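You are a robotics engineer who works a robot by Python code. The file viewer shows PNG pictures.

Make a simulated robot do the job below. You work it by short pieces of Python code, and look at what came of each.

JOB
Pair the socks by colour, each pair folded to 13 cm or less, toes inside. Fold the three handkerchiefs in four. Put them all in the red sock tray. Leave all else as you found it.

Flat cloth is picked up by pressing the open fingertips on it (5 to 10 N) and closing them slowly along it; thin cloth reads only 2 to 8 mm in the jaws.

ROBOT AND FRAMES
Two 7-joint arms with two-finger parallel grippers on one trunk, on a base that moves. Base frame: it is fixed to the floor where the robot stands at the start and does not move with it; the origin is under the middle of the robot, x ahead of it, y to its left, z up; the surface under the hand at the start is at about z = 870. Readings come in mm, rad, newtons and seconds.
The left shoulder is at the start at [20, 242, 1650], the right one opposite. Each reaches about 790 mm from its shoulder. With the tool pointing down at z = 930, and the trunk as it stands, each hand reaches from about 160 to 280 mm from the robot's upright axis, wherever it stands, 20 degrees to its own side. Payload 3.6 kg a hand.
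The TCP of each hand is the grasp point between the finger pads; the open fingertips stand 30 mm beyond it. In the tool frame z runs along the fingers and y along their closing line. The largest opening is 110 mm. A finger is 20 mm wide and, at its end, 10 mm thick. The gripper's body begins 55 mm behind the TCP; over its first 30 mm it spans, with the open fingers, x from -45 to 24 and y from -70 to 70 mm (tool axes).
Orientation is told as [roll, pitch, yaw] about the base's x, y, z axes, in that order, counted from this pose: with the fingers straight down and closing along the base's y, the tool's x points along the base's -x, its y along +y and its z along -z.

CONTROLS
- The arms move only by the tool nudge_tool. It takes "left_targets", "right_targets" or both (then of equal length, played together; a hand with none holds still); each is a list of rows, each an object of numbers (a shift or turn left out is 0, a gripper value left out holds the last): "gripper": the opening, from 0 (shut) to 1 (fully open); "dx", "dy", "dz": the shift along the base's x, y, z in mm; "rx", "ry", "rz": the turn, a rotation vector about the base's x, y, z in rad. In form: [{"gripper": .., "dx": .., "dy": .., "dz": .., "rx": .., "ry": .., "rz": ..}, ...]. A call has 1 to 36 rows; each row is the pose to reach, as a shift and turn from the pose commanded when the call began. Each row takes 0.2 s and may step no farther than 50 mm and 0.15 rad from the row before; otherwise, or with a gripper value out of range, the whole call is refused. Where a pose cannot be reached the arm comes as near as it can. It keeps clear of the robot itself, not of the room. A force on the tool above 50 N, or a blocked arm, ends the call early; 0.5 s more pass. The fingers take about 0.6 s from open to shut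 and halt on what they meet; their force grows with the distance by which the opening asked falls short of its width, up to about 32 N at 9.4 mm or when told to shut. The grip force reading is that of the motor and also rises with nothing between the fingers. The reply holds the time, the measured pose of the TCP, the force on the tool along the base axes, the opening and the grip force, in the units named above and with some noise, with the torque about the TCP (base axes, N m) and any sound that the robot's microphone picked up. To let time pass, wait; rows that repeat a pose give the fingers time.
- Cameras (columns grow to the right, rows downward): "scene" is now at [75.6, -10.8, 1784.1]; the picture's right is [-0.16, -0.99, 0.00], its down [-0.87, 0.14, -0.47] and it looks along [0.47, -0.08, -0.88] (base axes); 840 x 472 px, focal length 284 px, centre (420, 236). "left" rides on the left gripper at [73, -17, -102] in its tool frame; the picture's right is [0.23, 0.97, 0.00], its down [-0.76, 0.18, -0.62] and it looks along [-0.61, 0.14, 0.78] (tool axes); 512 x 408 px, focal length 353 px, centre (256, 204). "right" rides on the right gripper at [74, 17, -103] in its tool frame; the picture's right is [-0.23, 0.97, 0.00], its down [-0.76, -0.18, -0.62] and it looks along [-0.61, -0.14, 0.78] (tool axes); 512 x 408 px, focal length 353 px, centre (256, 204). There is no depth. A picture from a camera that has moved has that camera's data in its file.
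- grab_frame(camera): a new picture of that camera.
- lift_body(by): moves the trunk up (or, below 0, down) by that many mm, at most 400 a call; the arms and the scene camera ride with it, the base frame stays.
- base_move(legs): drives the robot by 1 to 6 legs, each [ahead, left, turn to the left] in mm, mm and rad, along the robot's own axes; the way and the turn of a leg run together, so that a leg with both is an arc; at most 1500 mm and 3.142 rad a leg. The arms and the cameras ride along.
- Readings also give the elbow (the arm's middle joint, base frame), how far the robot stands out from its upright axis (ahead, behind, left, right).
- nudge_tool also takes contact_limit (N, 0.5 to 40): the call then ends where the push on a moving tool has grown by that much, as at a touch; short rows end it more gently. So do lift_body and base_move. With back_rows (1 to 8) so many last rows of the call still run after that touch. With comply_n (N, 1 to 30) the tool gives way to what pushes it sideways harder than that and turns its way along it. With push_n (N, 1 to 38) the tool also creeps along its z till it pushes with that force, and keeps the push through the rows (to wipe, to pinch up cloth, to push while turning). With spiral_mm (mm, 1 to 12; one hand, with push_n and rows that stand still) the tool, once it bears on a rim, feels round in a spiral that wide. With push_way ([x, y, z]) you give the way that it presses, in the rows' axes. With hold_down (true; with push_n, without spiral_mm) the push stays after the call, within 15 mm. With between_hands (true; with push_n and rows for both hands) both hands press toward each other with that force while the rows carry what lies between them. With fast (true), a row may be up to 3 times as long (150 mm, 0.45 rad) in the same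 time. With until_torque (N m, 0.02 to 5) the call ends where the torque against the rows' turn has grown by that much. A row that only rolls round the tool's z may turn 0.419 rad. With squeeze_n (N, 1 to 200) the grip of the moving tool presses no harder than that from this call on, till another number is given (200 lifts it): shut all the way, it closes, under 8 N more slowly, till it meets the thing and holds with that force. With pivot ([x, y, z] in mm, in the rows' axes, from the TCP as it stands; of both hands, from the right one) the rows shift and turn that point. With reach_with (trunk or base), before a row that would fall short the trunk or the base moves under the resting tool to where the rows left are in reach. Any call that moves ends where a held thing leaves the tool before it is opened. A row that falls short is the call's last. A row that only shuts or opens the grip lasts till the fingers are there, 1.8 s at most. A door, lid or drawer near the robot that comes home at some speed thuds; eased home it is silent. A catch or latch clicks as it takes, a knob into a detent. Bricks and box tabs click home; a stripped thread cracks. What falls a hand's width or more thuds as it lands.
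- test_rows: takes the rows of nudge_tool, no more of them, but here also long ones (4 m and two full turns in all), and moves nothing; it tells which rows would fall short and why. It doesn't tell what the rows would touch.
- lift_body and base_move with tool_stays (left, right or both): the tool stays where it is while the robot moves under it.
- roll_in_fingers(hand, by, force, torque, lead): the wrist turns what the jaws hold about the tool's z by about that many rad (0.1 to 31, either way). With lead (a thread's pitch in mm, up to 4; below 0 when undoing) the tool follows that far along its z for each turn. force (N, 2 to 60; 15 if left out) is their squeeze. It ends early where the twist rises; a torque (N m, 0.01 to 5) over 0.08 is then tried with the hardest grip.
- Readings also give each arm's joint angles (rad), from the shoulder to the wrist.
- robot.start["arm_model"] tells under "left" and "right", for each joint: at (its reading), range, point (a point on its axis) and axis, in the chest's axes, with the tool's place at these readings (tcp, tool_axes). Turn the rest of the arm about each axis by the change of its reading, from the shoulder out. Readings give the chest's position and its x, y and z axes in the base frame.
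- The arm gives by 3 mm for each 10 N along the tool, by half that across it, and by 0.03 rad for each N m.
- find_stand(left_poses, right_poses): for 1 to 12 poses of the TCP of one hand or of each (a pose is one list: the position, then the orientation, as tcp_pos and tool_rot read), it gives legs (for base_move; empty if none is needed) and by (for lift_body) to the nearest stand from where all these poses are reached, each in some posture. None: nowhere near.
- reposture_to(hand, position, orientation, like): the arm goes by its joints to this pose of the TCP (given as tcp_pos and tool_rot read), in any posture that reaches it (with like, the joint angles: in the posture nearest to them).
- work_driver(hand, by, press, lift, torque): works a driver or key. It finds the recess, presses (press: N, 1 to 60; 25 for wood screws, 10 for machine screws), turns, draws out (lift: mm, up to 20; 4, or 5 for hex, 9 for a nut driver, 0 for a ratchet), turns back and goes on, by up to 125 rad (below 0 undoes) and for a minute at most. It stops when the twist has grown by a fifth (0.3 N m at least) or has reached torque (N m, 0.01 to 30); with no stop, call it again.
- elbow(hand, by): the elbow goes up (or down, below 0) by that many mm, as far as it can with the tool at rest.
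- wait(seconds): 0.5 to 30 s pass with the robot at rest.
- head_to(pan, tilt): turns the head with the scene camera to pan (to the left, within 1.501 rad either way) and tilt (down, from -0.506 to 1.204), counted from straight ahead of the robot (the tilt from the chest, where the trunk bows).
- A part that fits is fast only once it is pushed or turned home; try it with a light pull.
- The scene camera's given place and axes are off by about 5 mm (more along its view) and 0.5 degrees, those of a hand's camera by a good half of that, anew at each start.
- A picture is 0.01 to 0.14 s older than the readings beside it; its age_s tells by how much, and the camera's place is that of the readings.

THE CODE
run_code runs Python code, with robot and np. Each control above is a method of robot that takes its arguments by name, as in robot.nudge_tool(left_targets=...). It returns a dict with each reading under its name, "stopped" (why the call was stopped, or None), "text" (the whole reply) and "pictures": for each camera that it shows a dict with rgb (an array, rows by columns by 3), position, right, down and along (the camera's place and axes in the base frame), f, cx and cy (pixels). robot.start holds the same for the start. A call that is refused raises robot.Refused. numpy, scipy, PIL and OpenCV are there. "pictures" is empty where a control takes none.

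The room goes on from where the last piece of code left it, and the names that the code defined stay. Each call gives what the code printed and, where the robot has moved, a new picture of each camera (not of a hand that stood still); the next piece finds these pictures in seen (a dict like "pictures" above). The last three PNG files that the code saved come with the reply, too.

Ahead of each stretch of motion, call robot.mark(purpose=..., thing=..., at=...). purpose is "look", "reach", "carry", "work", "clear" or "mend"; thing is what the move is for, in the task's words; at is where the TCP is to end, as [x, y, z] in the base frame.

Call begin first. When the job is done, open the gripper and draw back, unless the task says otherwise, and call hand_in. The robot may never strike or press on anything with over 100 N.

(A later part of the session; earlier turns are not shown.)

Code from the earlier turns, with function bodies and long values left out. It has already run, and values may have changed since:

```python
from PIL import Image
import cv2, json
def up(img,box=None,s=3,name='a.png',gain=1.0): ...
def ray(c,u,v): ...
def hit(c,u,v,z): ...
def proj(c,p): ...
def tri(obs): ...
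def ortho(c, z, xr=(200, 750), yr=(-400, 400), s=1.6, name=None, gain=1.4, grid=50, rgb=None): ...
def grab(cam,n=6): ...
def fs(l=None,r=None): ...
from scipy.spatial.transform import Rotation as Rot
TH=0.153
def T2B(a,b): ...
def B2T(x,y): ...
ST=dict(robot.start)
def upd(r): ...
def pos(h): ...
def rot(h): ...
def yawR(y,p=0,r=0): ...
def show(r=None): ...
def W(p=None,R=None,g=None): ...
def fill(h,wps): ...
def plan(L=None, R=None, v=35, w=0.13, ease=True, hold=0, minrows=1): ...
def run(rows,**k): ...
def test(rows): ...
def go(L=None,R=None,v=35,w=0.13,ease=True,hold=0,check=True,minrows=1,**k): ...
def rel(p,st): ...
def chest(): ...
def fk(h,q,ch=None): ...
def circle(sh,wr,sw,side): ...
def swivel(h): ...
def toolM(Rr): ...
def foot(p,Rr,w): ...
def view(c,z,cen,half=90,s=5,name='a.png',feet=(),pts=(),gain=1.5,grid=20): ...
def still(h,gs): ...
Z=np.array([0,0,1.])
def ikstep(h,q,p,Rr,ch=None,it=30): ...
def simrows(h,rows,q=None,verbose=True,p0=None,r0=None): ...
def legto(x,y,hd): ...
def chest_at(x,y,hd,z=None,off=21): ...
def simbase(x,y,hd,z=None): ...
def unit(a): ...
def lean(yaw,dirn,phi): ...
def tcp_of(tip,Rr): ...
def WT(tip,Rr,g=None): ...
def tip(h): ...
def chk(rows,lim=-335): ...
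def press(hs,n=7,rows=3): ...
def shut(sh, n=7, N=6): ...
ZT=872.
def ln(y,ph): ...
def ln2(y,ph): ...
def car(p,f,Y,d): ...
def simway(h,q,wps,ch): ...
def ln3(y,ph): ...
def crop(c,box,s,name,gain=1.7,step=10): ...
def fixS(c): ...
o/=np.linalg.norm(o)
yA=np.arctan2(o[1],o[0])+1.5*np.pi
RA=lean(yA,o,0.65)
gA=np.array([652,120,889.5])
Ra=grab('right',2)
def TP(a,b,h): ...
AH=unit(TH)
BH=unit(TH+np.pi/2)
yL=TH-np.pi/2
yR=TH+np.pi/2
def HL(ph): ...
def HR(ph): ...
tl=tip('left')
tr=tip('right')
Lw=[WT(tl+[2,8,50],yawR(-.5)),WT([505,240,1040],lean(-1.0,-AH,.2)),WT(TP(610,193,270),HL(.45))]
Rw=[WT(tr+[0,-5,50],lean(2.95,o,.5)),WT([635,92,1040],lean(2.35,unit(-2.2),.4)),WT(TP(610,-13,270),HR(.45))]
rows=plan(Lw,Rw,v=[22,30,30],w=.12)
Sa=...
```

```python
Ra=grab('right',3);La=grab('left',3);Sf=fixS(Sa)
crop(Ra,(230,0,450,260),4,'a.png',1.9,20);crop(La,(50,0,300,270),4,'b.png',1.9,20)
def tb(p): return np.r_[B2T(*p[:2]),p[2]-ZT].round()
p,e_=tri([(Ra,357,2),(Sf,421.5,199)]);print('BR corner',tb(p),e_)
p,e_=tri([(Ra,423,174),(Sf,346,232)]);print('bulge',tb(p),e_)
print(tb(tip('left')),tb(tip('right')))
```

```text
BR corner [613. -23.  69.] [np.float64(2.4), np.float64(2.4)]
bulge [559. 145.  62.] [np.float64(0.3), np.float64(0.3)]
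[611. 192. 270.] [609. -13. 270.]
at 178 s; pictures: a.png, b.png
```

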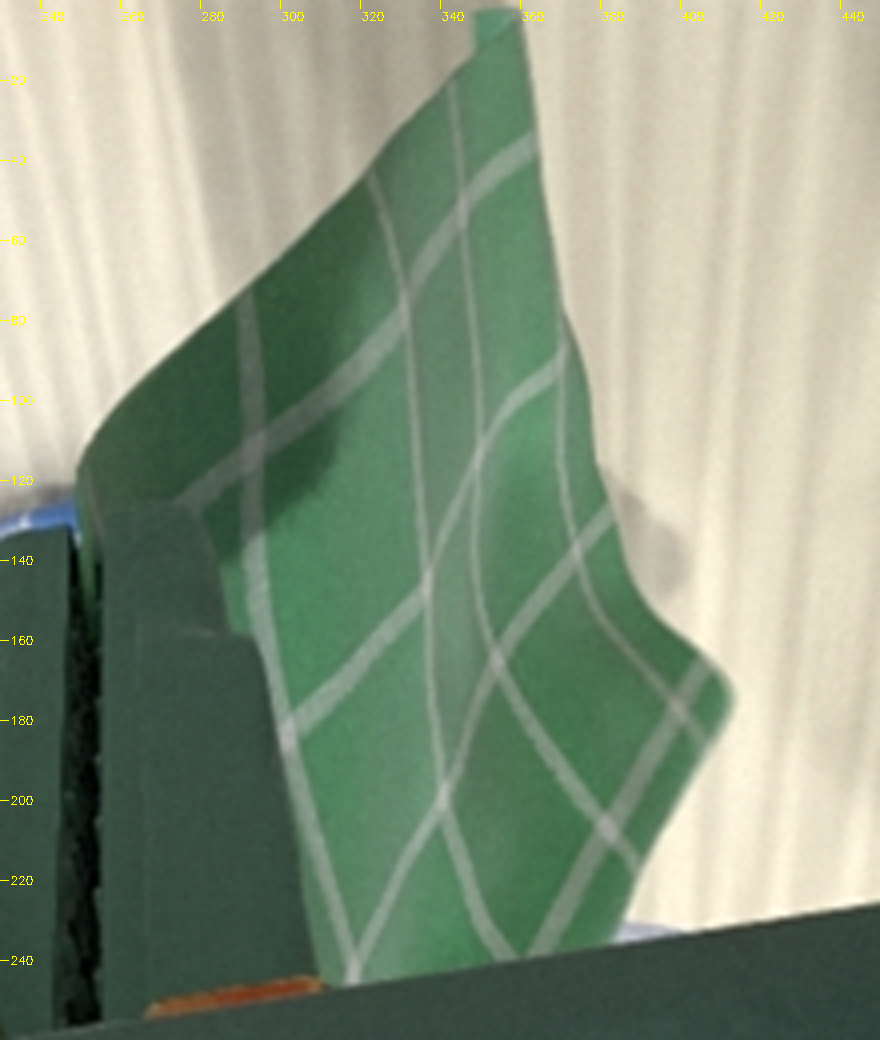

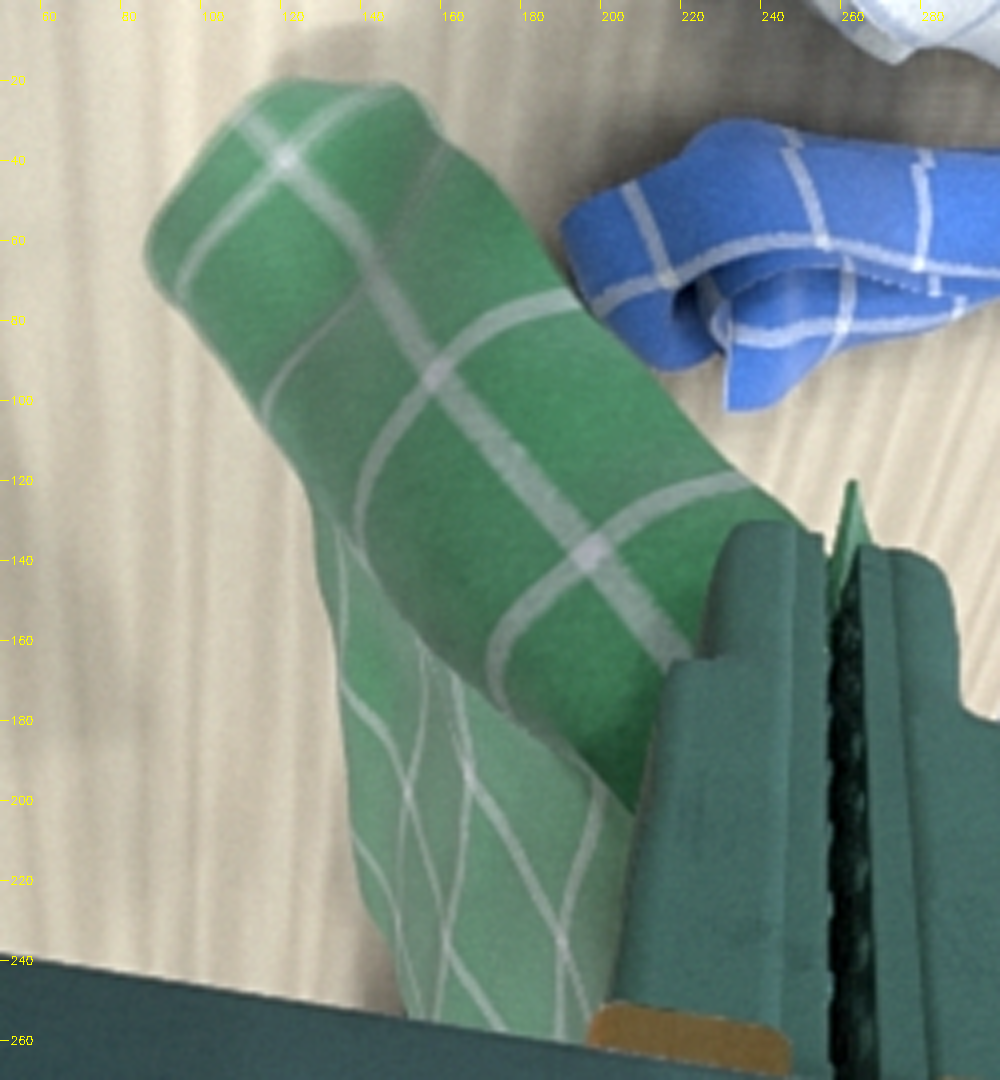

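```python
crop(Sa,(285,115,435,240),8,'a.png',1.7,10)
ps=[]
for a,b in [((294,111),(411.7,151.7)),((331,77),(411.7,172)),((346,49),(412,188.2)),((302,185),(383.5,152.5)),((337,146),(387,175.5)),((350,114),(389,191)),((341,199),(360.5,178.5)),((354,165),(365,194)),((382,206),(337,184))]:
    p,e_=tri([(Ra,*a),(Sf,*b)]);print(tb(p),np.round(e_,1));ps.append(p)
print([np.linalg.norm(ps[i]-ps[j]).round() for i,j in [(0,1),(1,2),(0,3),(1,4),(2,5),(4,6),(5,7)]])
```

```text
[612.  -5. 216.] [2.4 2.4]
[606.  -3. 169.] [1.6 1.6]
[611.  -3. 115.] [2.3 2.3]
[614.  43. 220.] [1.8 1.8]
[605.  44. 172.] [2.8 2.8]
[609.  46. 120.] [3.4 3.4]
[606.  93. 171.] [2.5 2.5]
[608.  94. 123.] [3.2 3.2]
[591. 126. 159.] [16.1 16.1]
[np.float64(48.0), np.float64(54.0), np.float64(49.0), np.float64(48.0), np.float64(48.0), np.float64(49.0), np.float64(48.0)]
at 178 s; pictures: a.png
```

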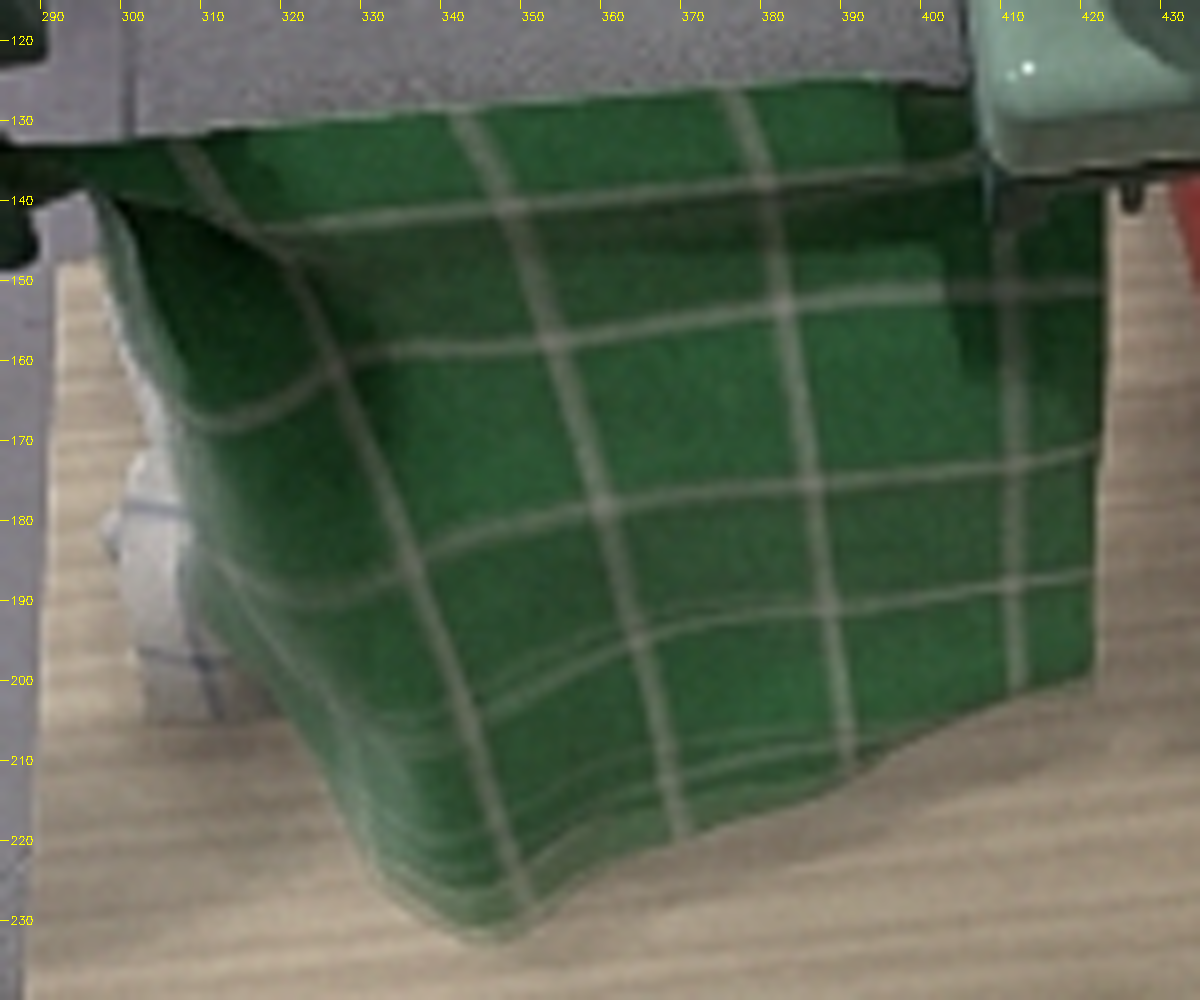

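```python
def H2(y,pa,pb): return Rot.from_rotvec(AH*pb)*lean(y,-AH,pa)   # pb>0: wrist to the right
Lw=[WT(TP(622,218,243),H2(yL,.3,.62))]
Rw=[WT(TP(622,5,246),H2(yR,.3,.3))]
rows=plan(Lw,Rw,v=15,w=.1)
if chk(rows,-335):
    run(rows);show()
    Sa=grab('scene',1);up(Sa['rgb'],(240,40,560,300),4,'a.png',1.5)
```

```text
right pred elbow end [ 488. -211. 1172.] min b -283 max err 0.0 q [ 1.05  0.36 -0.87  1.92  1.73 -2.2   0.41]
t=179.8 stopped=None
left p=[575.2, 293.0, 1138.9] r=[0.3, 0.621, -1.417] F=[0.5, 0.4, 0.0] w=1.8 g=28.8 elb=[429.1, 442.3, 1346.1]
right p=[606.3, 89.6, 1145.4] r=[-0.302, -0.299, 1.718] F=[-0.2, 0.2, -0.4] w=1.8 g=31.8 elb=[488.0, -211.9, 1174.1]
base [142.9, 71.0, 0.144] out [500.0, 300.0, 390.0, 400.0] chest [160.0, 73.9, 1321.5]
at 180 s; pictures: scene, right, left, a.png
```

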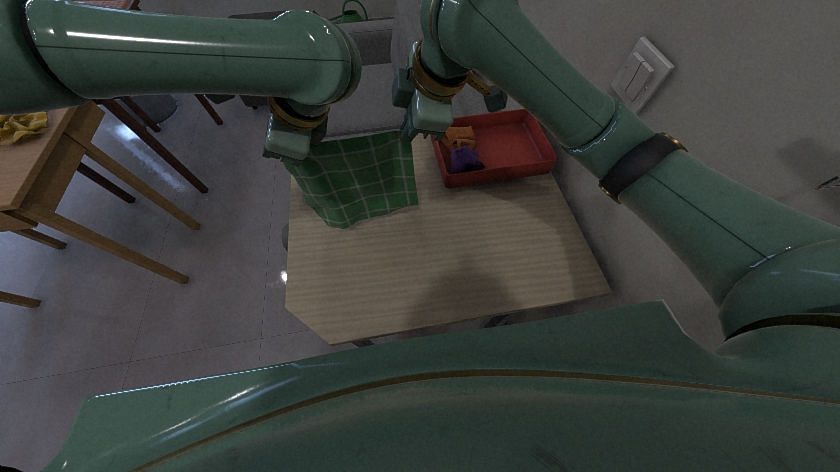

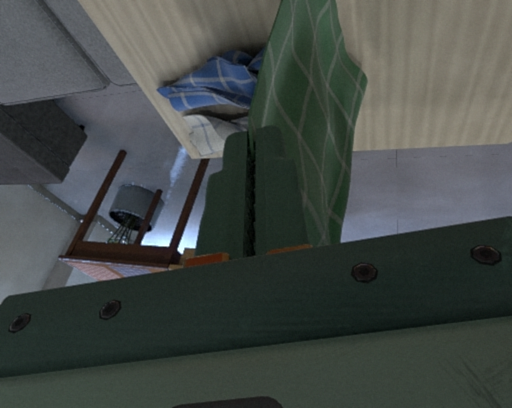

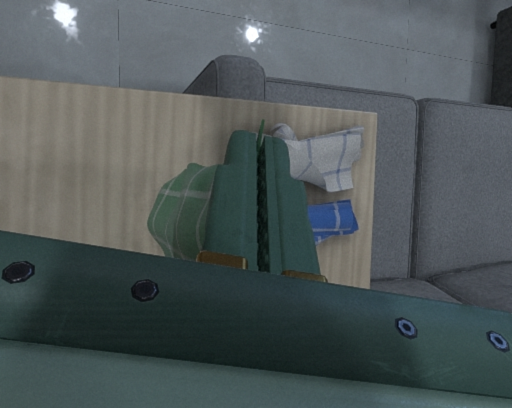

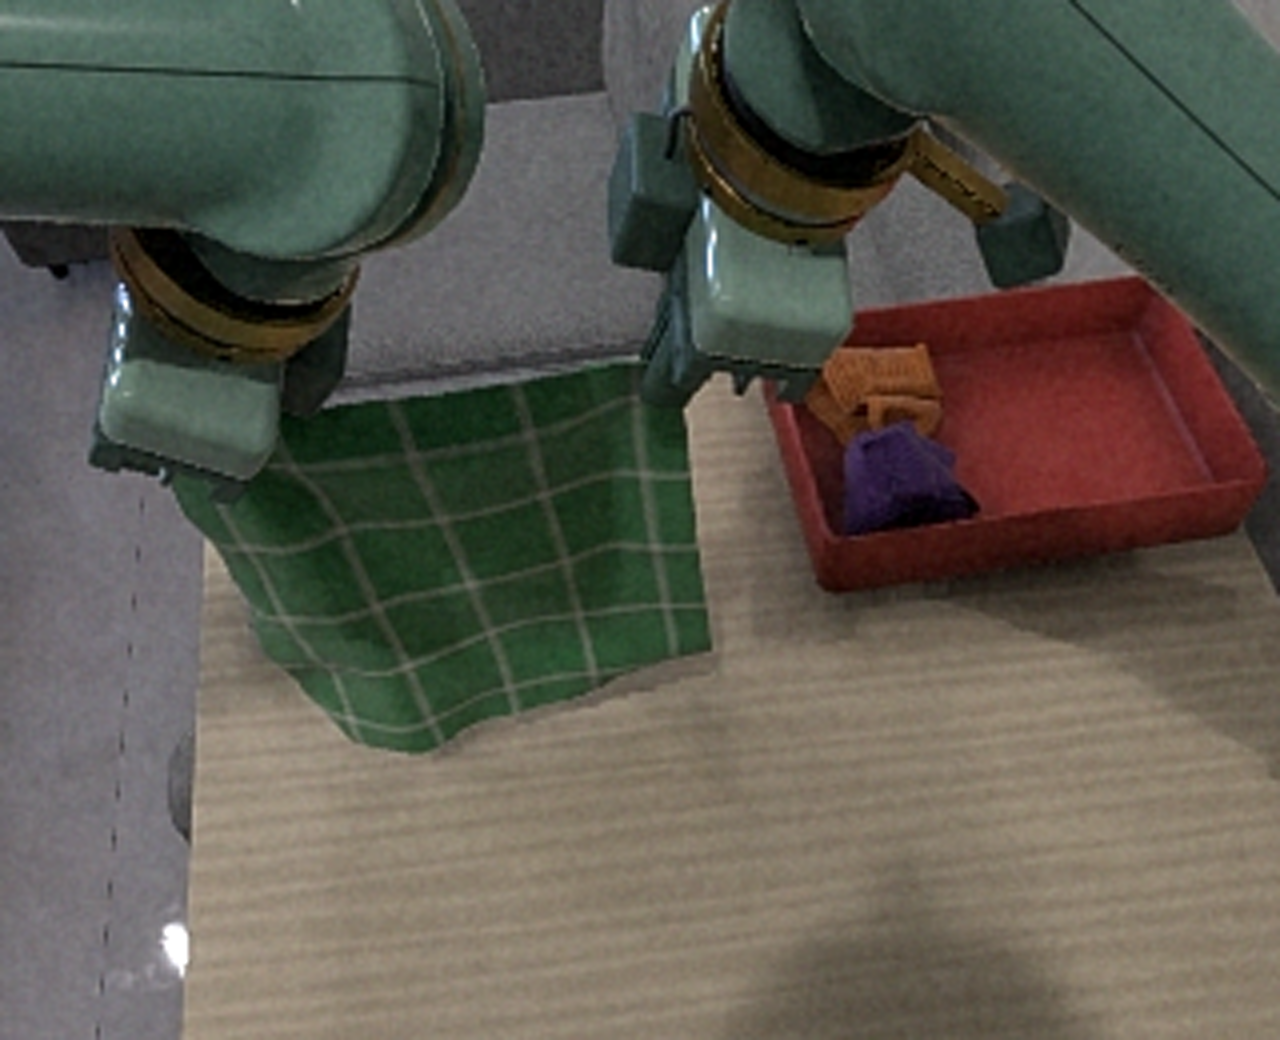

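```python
path=[(600,218,.3),(560,178,.25),(505,130,.15),(452,88,.05)]
Lw=[WT(TP(a,218,h-2),H2(yL,p,.62)) for a,h,p in path]
Rw=[WT(TP(a,3,h),H2(yR,p,.3)) for a,h,p in path]
rows=plan(Lw,Rw,v=20,w=.1)
if chk(rows,-335):
    robot.mark(purpose='work',thing='green handkerchief',at=list(Lw[-1][0]))
    run(rows);show()
    Sa=grab('scene',2);up(Sa['rgb'],(240,100,560,340),4,'a.png',1.5)
```

```text
right pred elbow end [ 387. -262. 1079.] min b -318 max err 0.0 q [ 0.57  0.49 -1.02  2.21  1.48 -2.05  0.41]
t=184.3 stopped=None
left p=[414.7, 266.7, 981.3] r=[0.049, 0.625, -1.421] F=[0.3, 0.3, 0.2] w=1.8 g=28.1 elb=[432.1, 420.0, 1254.0]
right p=[446.0, 63.3, 988.1] r=[-0.051, -0.3, 1.728] F=[-0.5, 0.2, 0.0] w=1.8 g=31.5 elb=[388.0, -262.0, 1078.0]
base [142.9, 71.0, 0.144] out [410.0, 300.0, 370.0, 440.0] chest [160.2, 73.7, 1321.1]
at 185 s; pictures: scene, right, left, a.png
```

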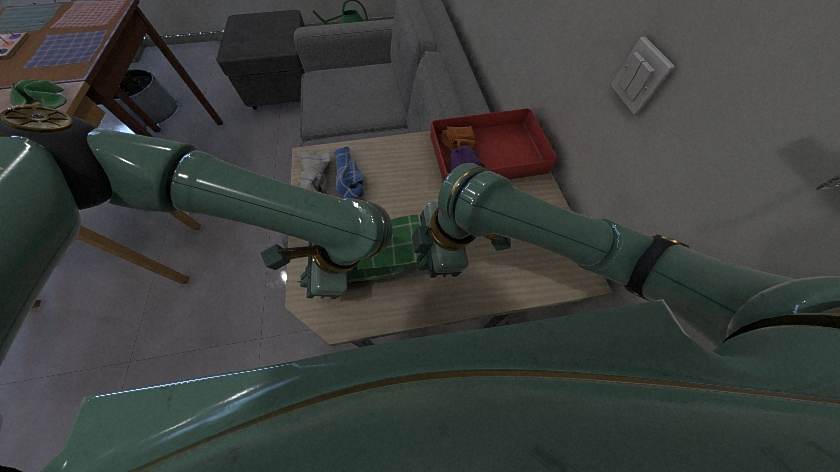

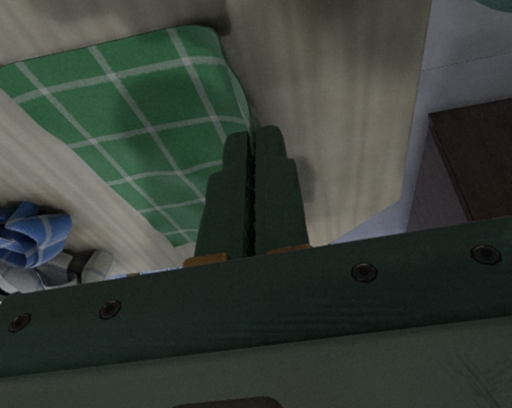

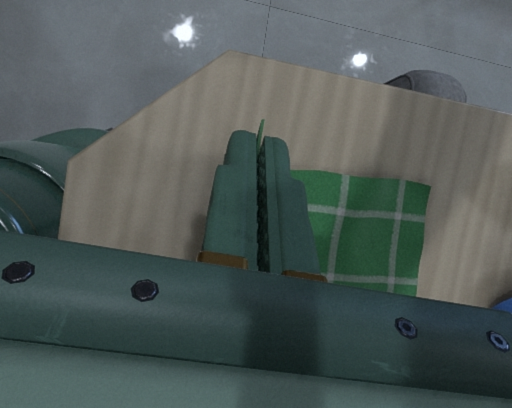

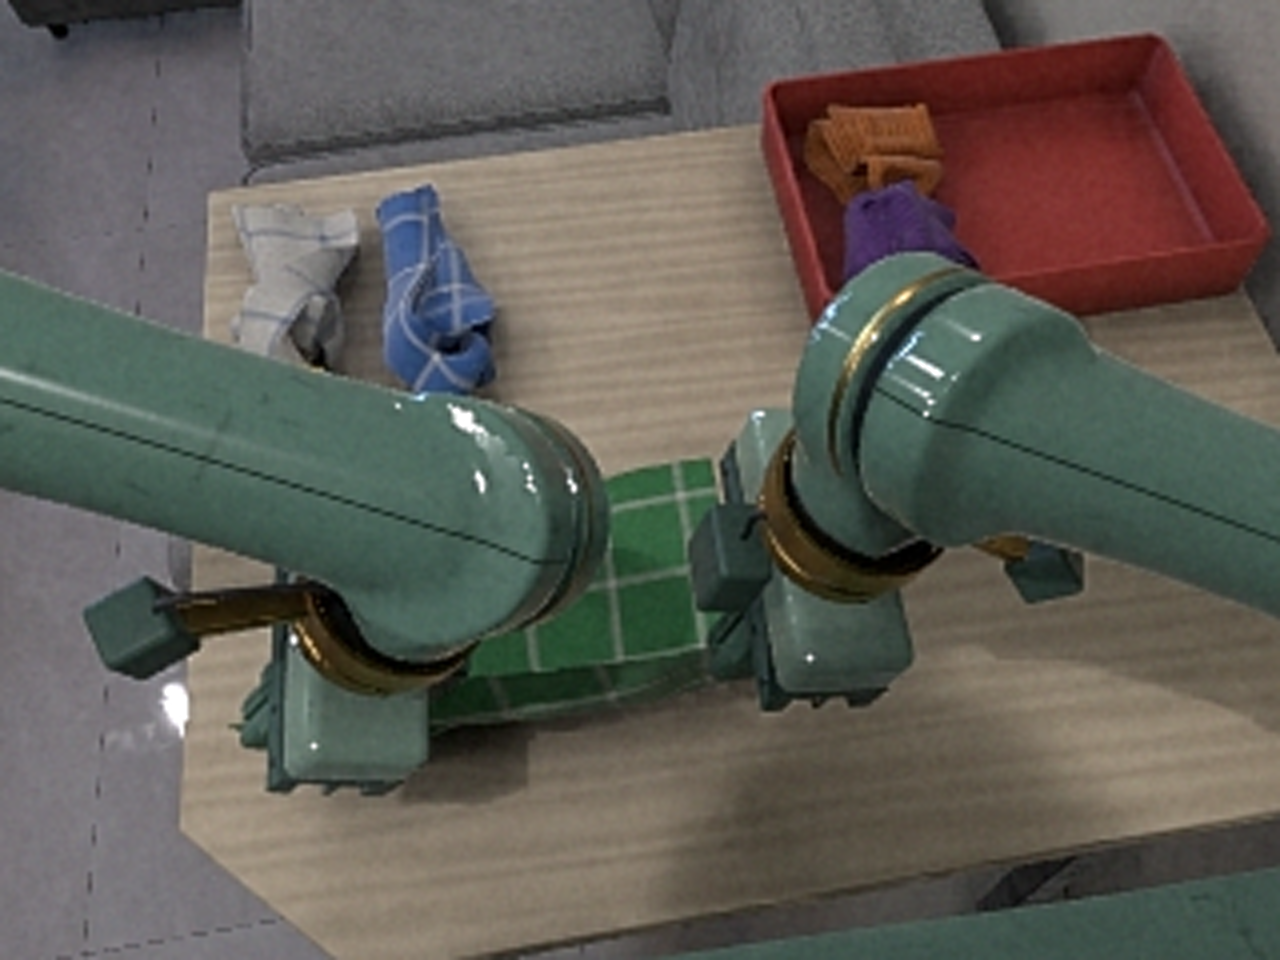

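```python
def camT(c):
    Q=Rot.from_euler('z',-TH).as_matrix();c=dict(c)
    for k in ('position','right','down','along'): c[k]=Q@np.array(c[k],float)
    return c
def ptT(p): return np.r_[B2T(*p[:2]),p[2]]
def footT(h,w=None,p=None,Rr=None):
    F=foot(pos(h) if p is None else p,rot(h) if Rr is None else Rr,ST[h+'_gripper_width'] if w is None else w)
    return [np.array([ptT(q) for q in f]) for f in F]
def tview(c,ar,br,s,name,z=872,feet=(),pts=(),gain=1.6,grid=20):
    im=ortho(camT(c),z,ar,br,s,None,gain,grid)
    f=lambda q:(int((br[1]-q[1])*s),int((ar[1]-q[0])*s))
    for F in feet:
        for q in F: cv2.polylines(im,[np.array([f(a) for a in q])],True,(0,255,255),1)
    for q in pts: cv2.circle(im,f(q),4,(255,0,0),-1)
    if name: Image.fromarray(im).save(name)
    return im
Ra=grab('right',2);La=grab('left',2)
tview(La,(430,660),(60,290),4,'a.png');tview(Ra,(430,660),(-60,260),3.5,'b.png')
```

```text
at 185 s; pictures: a.png, b.png
```

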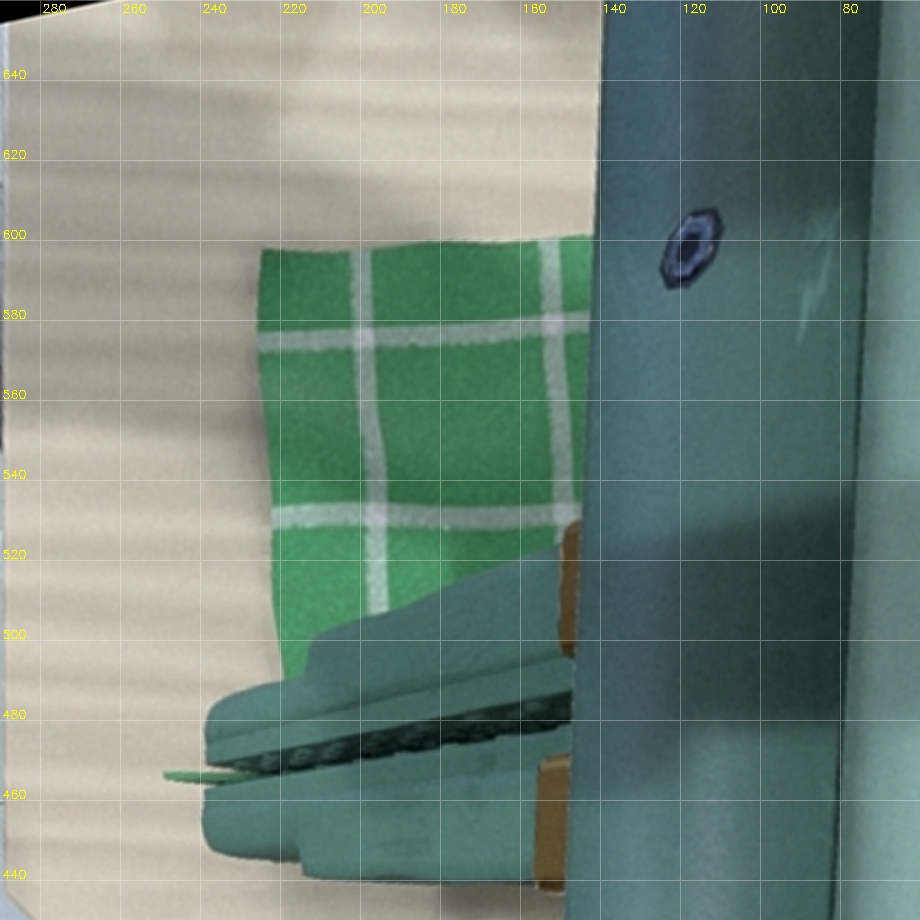

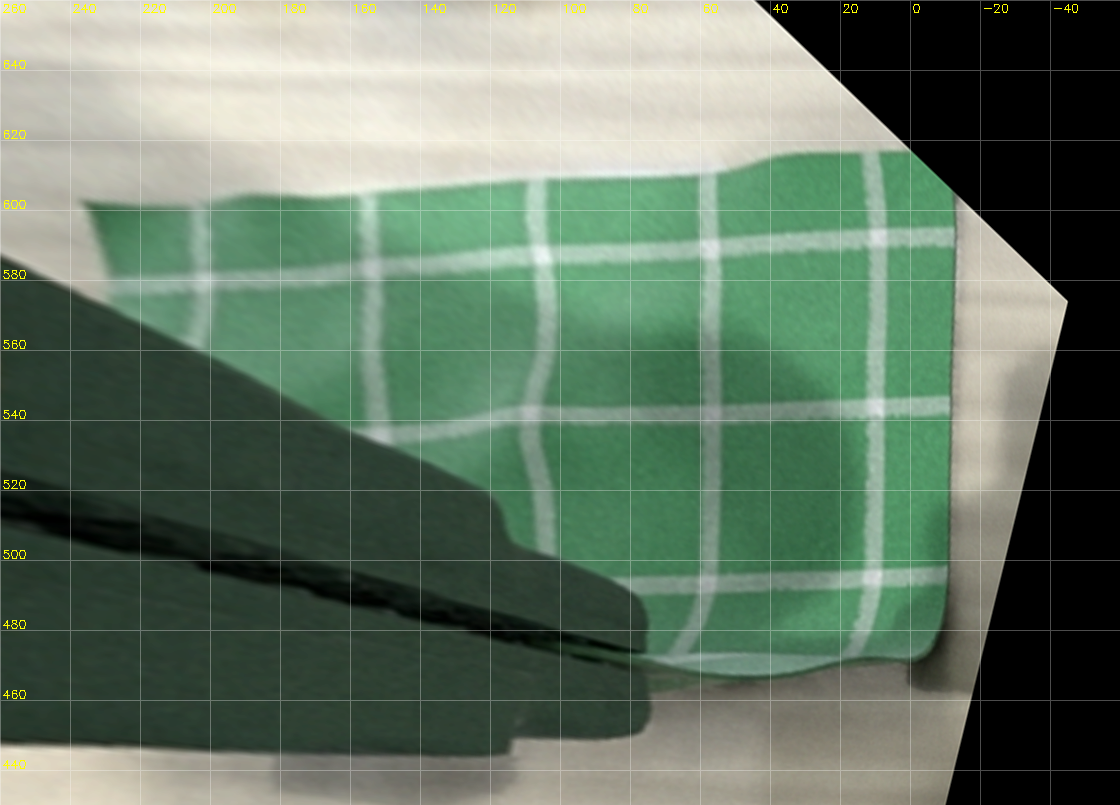

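```python
def foldpath(aL,aR,bL,bR,pbL,pbR,pbLe):
    arc=[(-112,94,0,0),(-66,84,-.08,.2),(-26,52,-.17,.6),(-6,24,-.23,.9),(0,11,-.26,1)]
    Lw=[WT(TP(aL+d,bL,h),H2(yL,p,pbL+(pbLe-pbL)*f)) for d,h,p,f in arc]
    Rw=[WT(TP(aR+d,bR,h),H2(yR,p,pbR)) for d,h,p,f in arc]
    return Lw,Rw
Lw,Rw=foldpath(587,603,213.5,0,.62,.3,.52)
rows=plan(Lw,Rw,v=[20,20,20,16,10],w=.1)
if chk(rows,-335):
    robot.mark(purpose='work',thing='green handkerchief',at=list(Lw[-1][0]))
    run(rows);show()
    Ra=grab('right',2);La=grab('left',2);Sa=grab('scene',2)
    tview(La,(450,660),(90,290),4,'a.png',z=875);tview(Ra,(450,660),(-60,160),4,'b.png',z=875);up(Sa['rgb'],(260,130,500,320),5,'c.png',1.5)
```

```text
right pred elbow end [ 447. -154. 1109.] min b -317 max err 0.0 q [ 0.82  0.15 -0.87  1.1   1.68 -1.96 -0.32]
t=187.3 stopped=None
left p=[557.3, 287.6, 908.0] r=[-0.258, 0.518, -1.414] F=[0.2, -0.1, 0.5] w=1.8 g=28.1 elb=[419.2, 378.9, 1183.8]
right p=[605.8, 84.4, 910.2] r=[0.262, -0.3, 1.724] F=[-0.5, 0.8, 0.4] w=1.8 g=31.7 elb=[447.8, -155.0, 1110.9]
base [142.9, 71.0, 0.144] out [570.0, 300.0, 340.0, 350.0] chest [160.4, 73.9, 1321.5]
at 187 s; pictures: scene, right, left, a.png, b.png, c.png
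```

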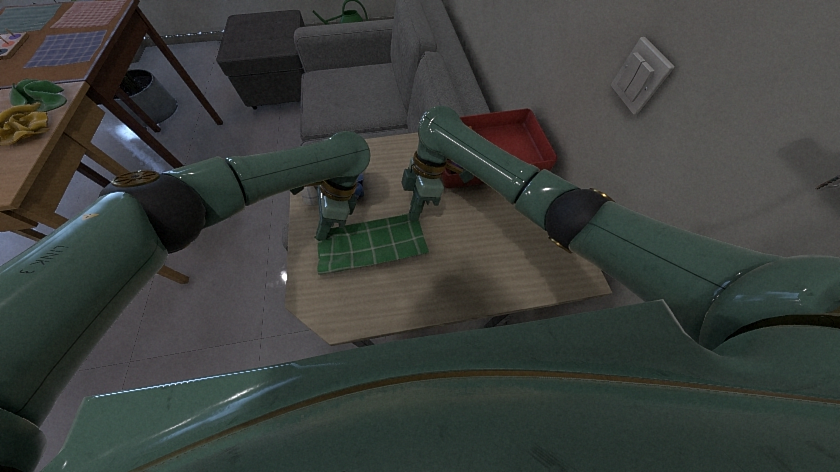

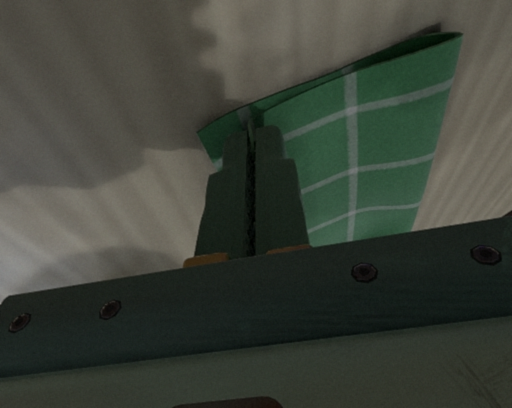

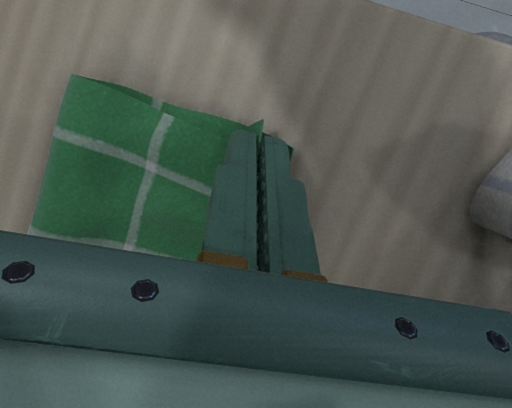

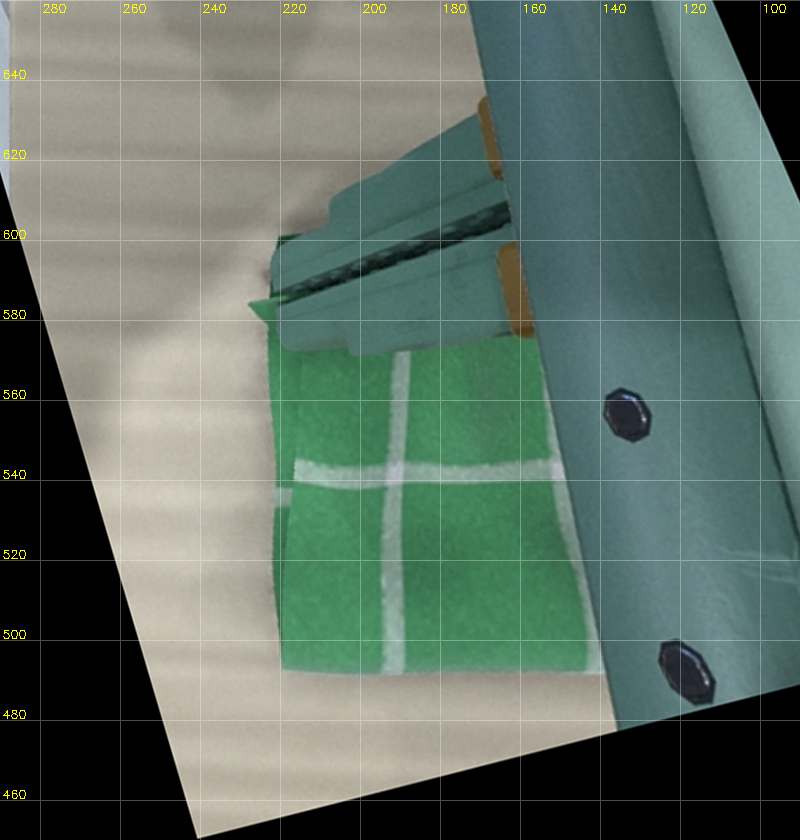

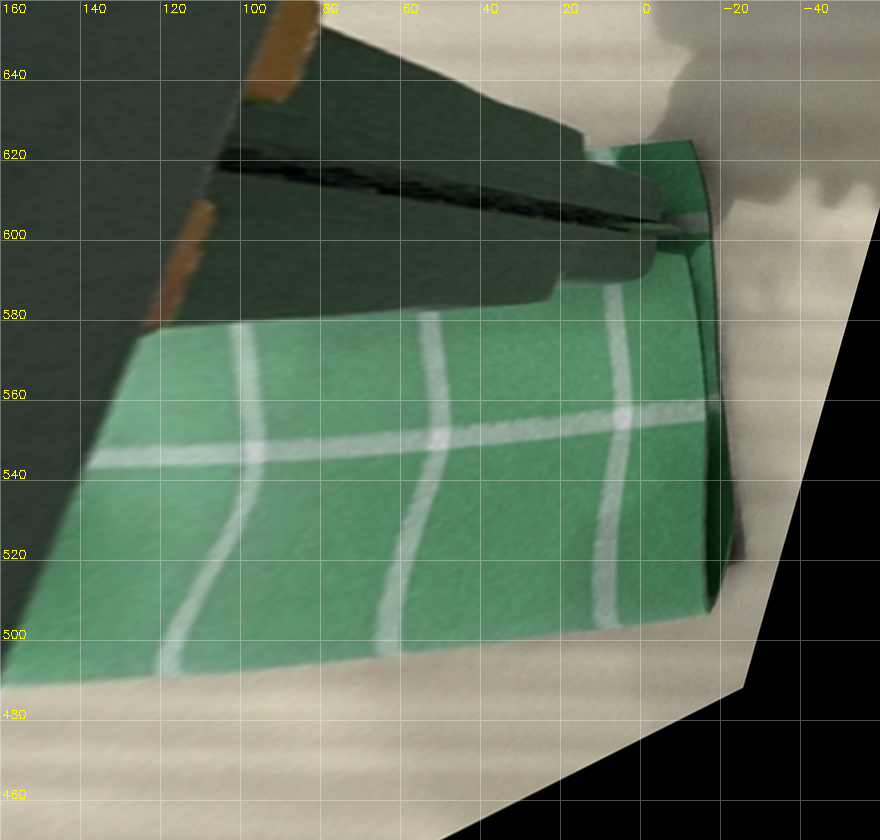

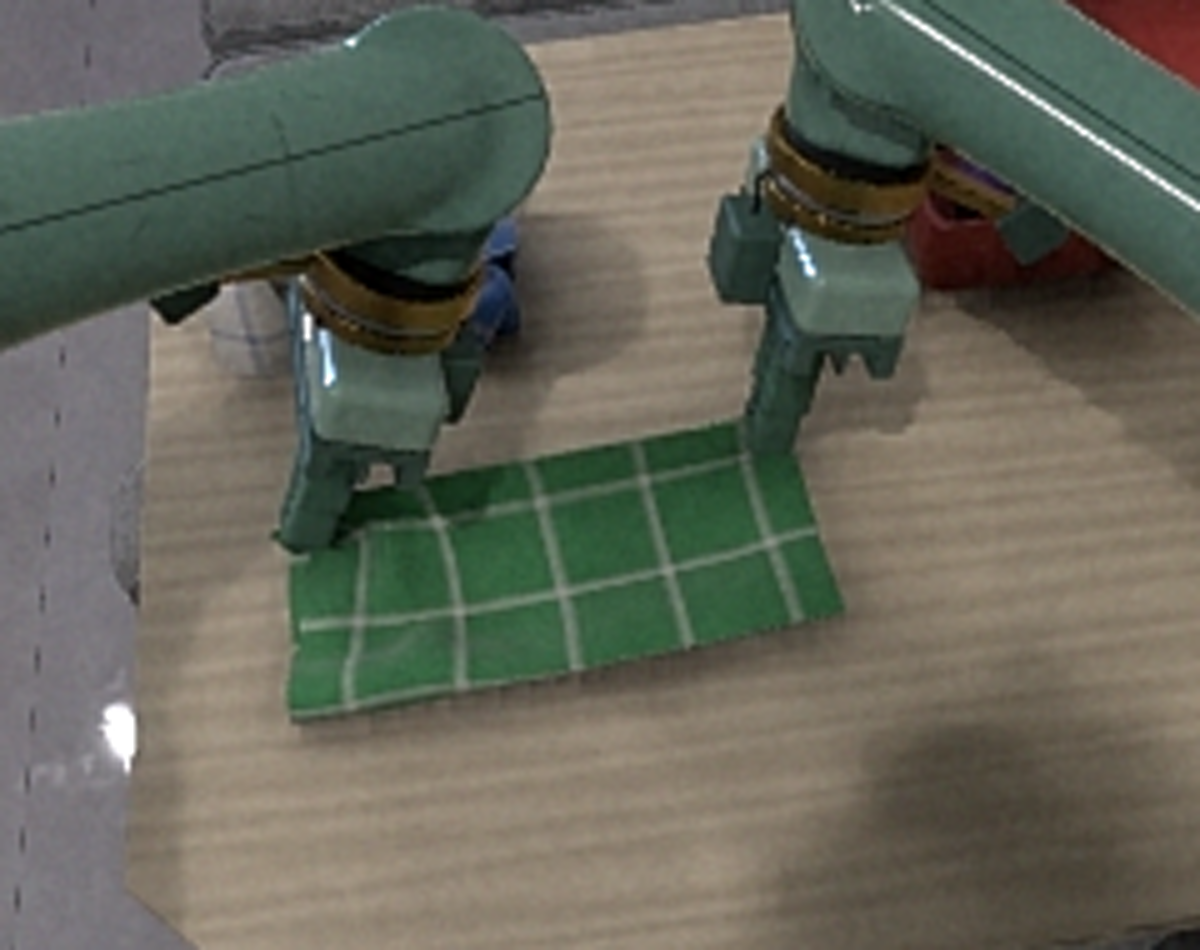

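```python
tl=tip('left');tr=tip('right');Rl=rot('left');Rr=rot('right')
Lw=[WT(tl+Z*2+AH*4,Rl,14),WT(tl+Z*5+AH*18,Rl,26),WT(tl+Z*50+AH*10+BH*5,H2(yL,0,.25),30)]
Rw=[WT(tr+Z*1+AH*4,Rr,14),WT(tr+Z*4+AH*18,Rr,26),WT(tr+Z*50+AH*10-BH*5,H2(yR,0,.1),30)]
robot.mark(purpose='clear',thing='green handkerchief',at=list(Lw[-1][0]))
go(Lw,Rw,v=[4,8,22],w=.12,ease=False);show()
Ra=grab('right',2);La=grab('left',2);Sa=grab('scene',3)
tview(La,(460,660),(90,270),4,'a.png',z=874);tview(Ra,(460,660),(-60,160),4,'b.png',z=874);tview(fixS(Sa),(440,680),(-70,290),3.2,'c.png',z=874)
```

```text
t=189.5 stopped=None
left p=[557.8, 300.1, 962.3] r=[-0.005, 0.248, -1.419] F=[0.0, 0.0, 0.1] w=29.9 g=0.0 elb=[389.1, 475.1, 1208.9]
right p=[607.7, 85.7, 963.2] r=[-0.002, -0.101, 1.719] F=[-0.2, 0.6, 0.0] w=29.9 g=0.1 elb=[453.0, -174.9, 1118.1]
base [142.9, 70.9, 0.144] out [520.0, 300.0, 430.0, 360.0] chest [159.9, 74.1, 1322.0]
at 189 s; pictures: scene, right, left, a.png, b.png, c.png
```

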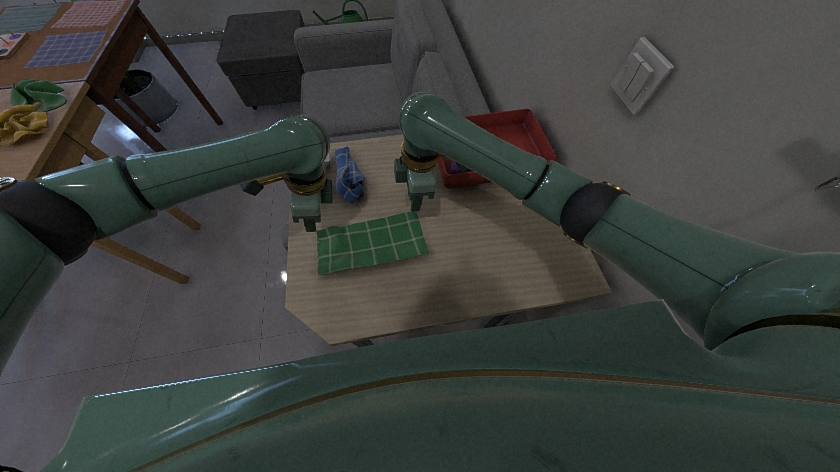

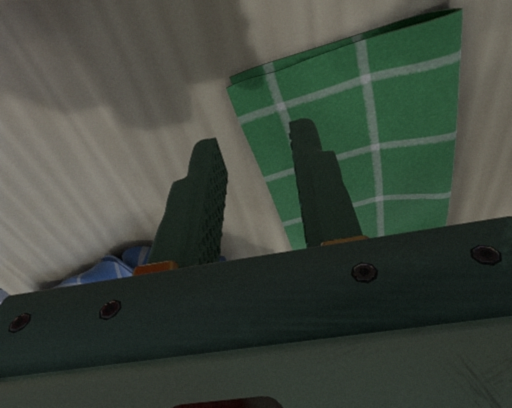

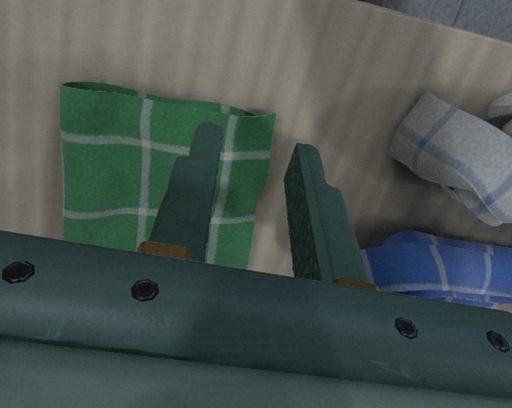

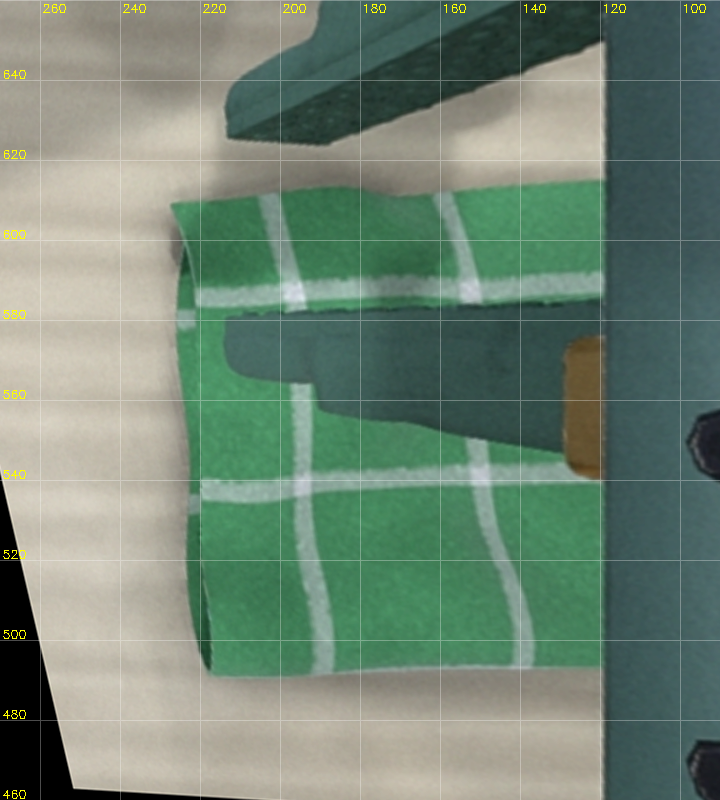

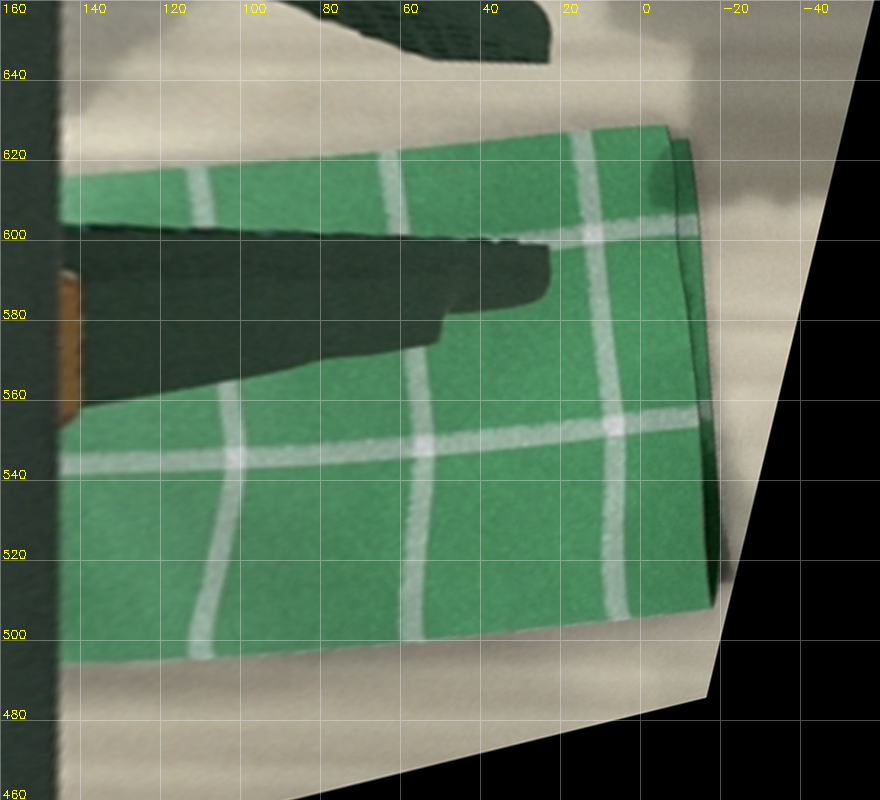

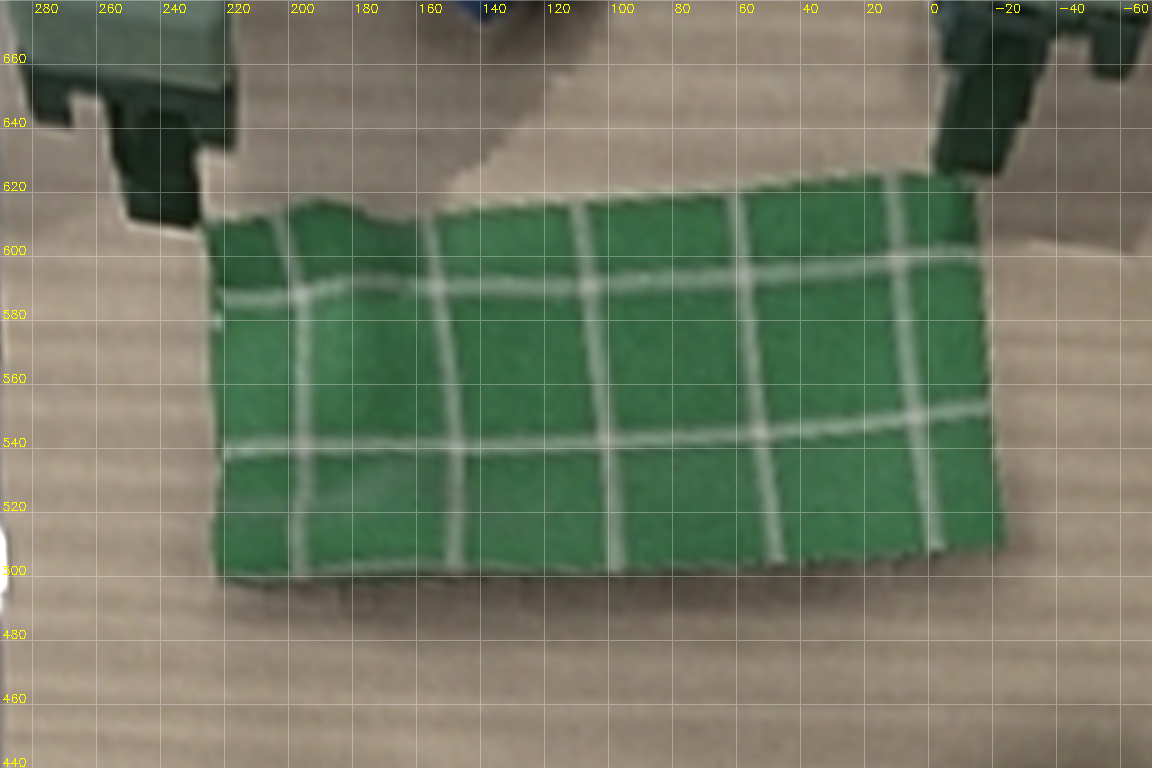

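```python
print(swivel('right'),swivel('left'))
ed=np.array([566,-17.]);th2=TH+0.06   # right short edge: middle, and turn of the strip
def pinchpose(edge,yw,w,out=2,tilt=0.055,h=30):
    # edge in table coords; closing axis = direction yw+90deg pointing into the cloth
    d=unit(yw+np.pi/2);p=np.r_[T2B(*edge),ZT+h]+d*(w/2-out)
    return p,lean(yw,-d,tilt),d
pp,RP,d2=pinchpose(ed,th2,28)
for pk in ([640,-190],[670,-170]):
    rows=plan([WT(TP(590,170,55),yawR(-.8),28),WT(pp,RP,28)],[WT(TP(640,-90,85),yawR(1.1)),WT(TP(*pk,90),yawR(TH),36)],v=32,w=.14)
    print(chk(rows,-325))
```

```text
(47, 0) (84, 0)
right pred elbow end [ 450. -286. 1155.] min b -351 max err 0.0 q [ 0.9   0.6  -0.9   1.53  1.71 -2.13  1.41]
elbow near wall
False
right pred elbow end [ 467. -251. 1158.] min b -319 max err 0.0 q [ 0.96  0.48 -0.9   1.37  1.66 -2.13  1.36]
True
at 189 s; pictures: scene
```

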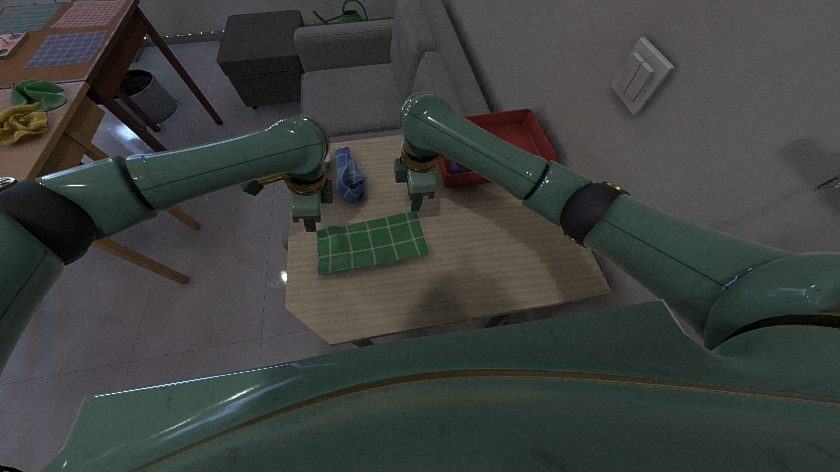

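```python
robot.mark(purpose='reach',thing='green handkerchief',at=list(pp))
r=upd(robot.elbow(hand='right',by=-35))
rows=plan([WT(TP(590,170,55),yawR(-.8),28),WT(pp,RP,28)],[WT(TP(640,-90,85),yawR(1.1)),WT(TP(665,-170,90),yawR(TH),36)],v=32,w=.14)
if chk(rows,-325):
    run(rows);show()
    La=grab('left',3);tview(La,(490,650),(-70,70),6,'a.png',z=873,feet=[footT('left')],grid=10)
```

```text
right pred elbow end [ 440. -206. 1108.] min b -271 max err 0.0 q [ 0.76  0.29 -0.48  1.4   1.52 -2.47  1.39]
t=193.8 stopped=None
left p=[559.3, 79.0, 931.7] r=[0.058, 0.0, 0.213] F=[-0.3, 0.0, 0.5] w=26.9 g=0.1 elb=[425.0, 317.0, 1181.0]
right p=[683.5, -67.1, 991.0] r=[0.005, 0.005, 0.159] F=[-0.1, 0.3, -0.1] w=35.9 g=0.0 elb=[442.0, -209.0, 1109.0]
base [142.9, 71.0, 0.144] out [570.0, 300.0, 300.0, 400.0] chest [160.6, 73.2, 1321.1]
at 194 s; pictures: scene, right, left, a.png
```

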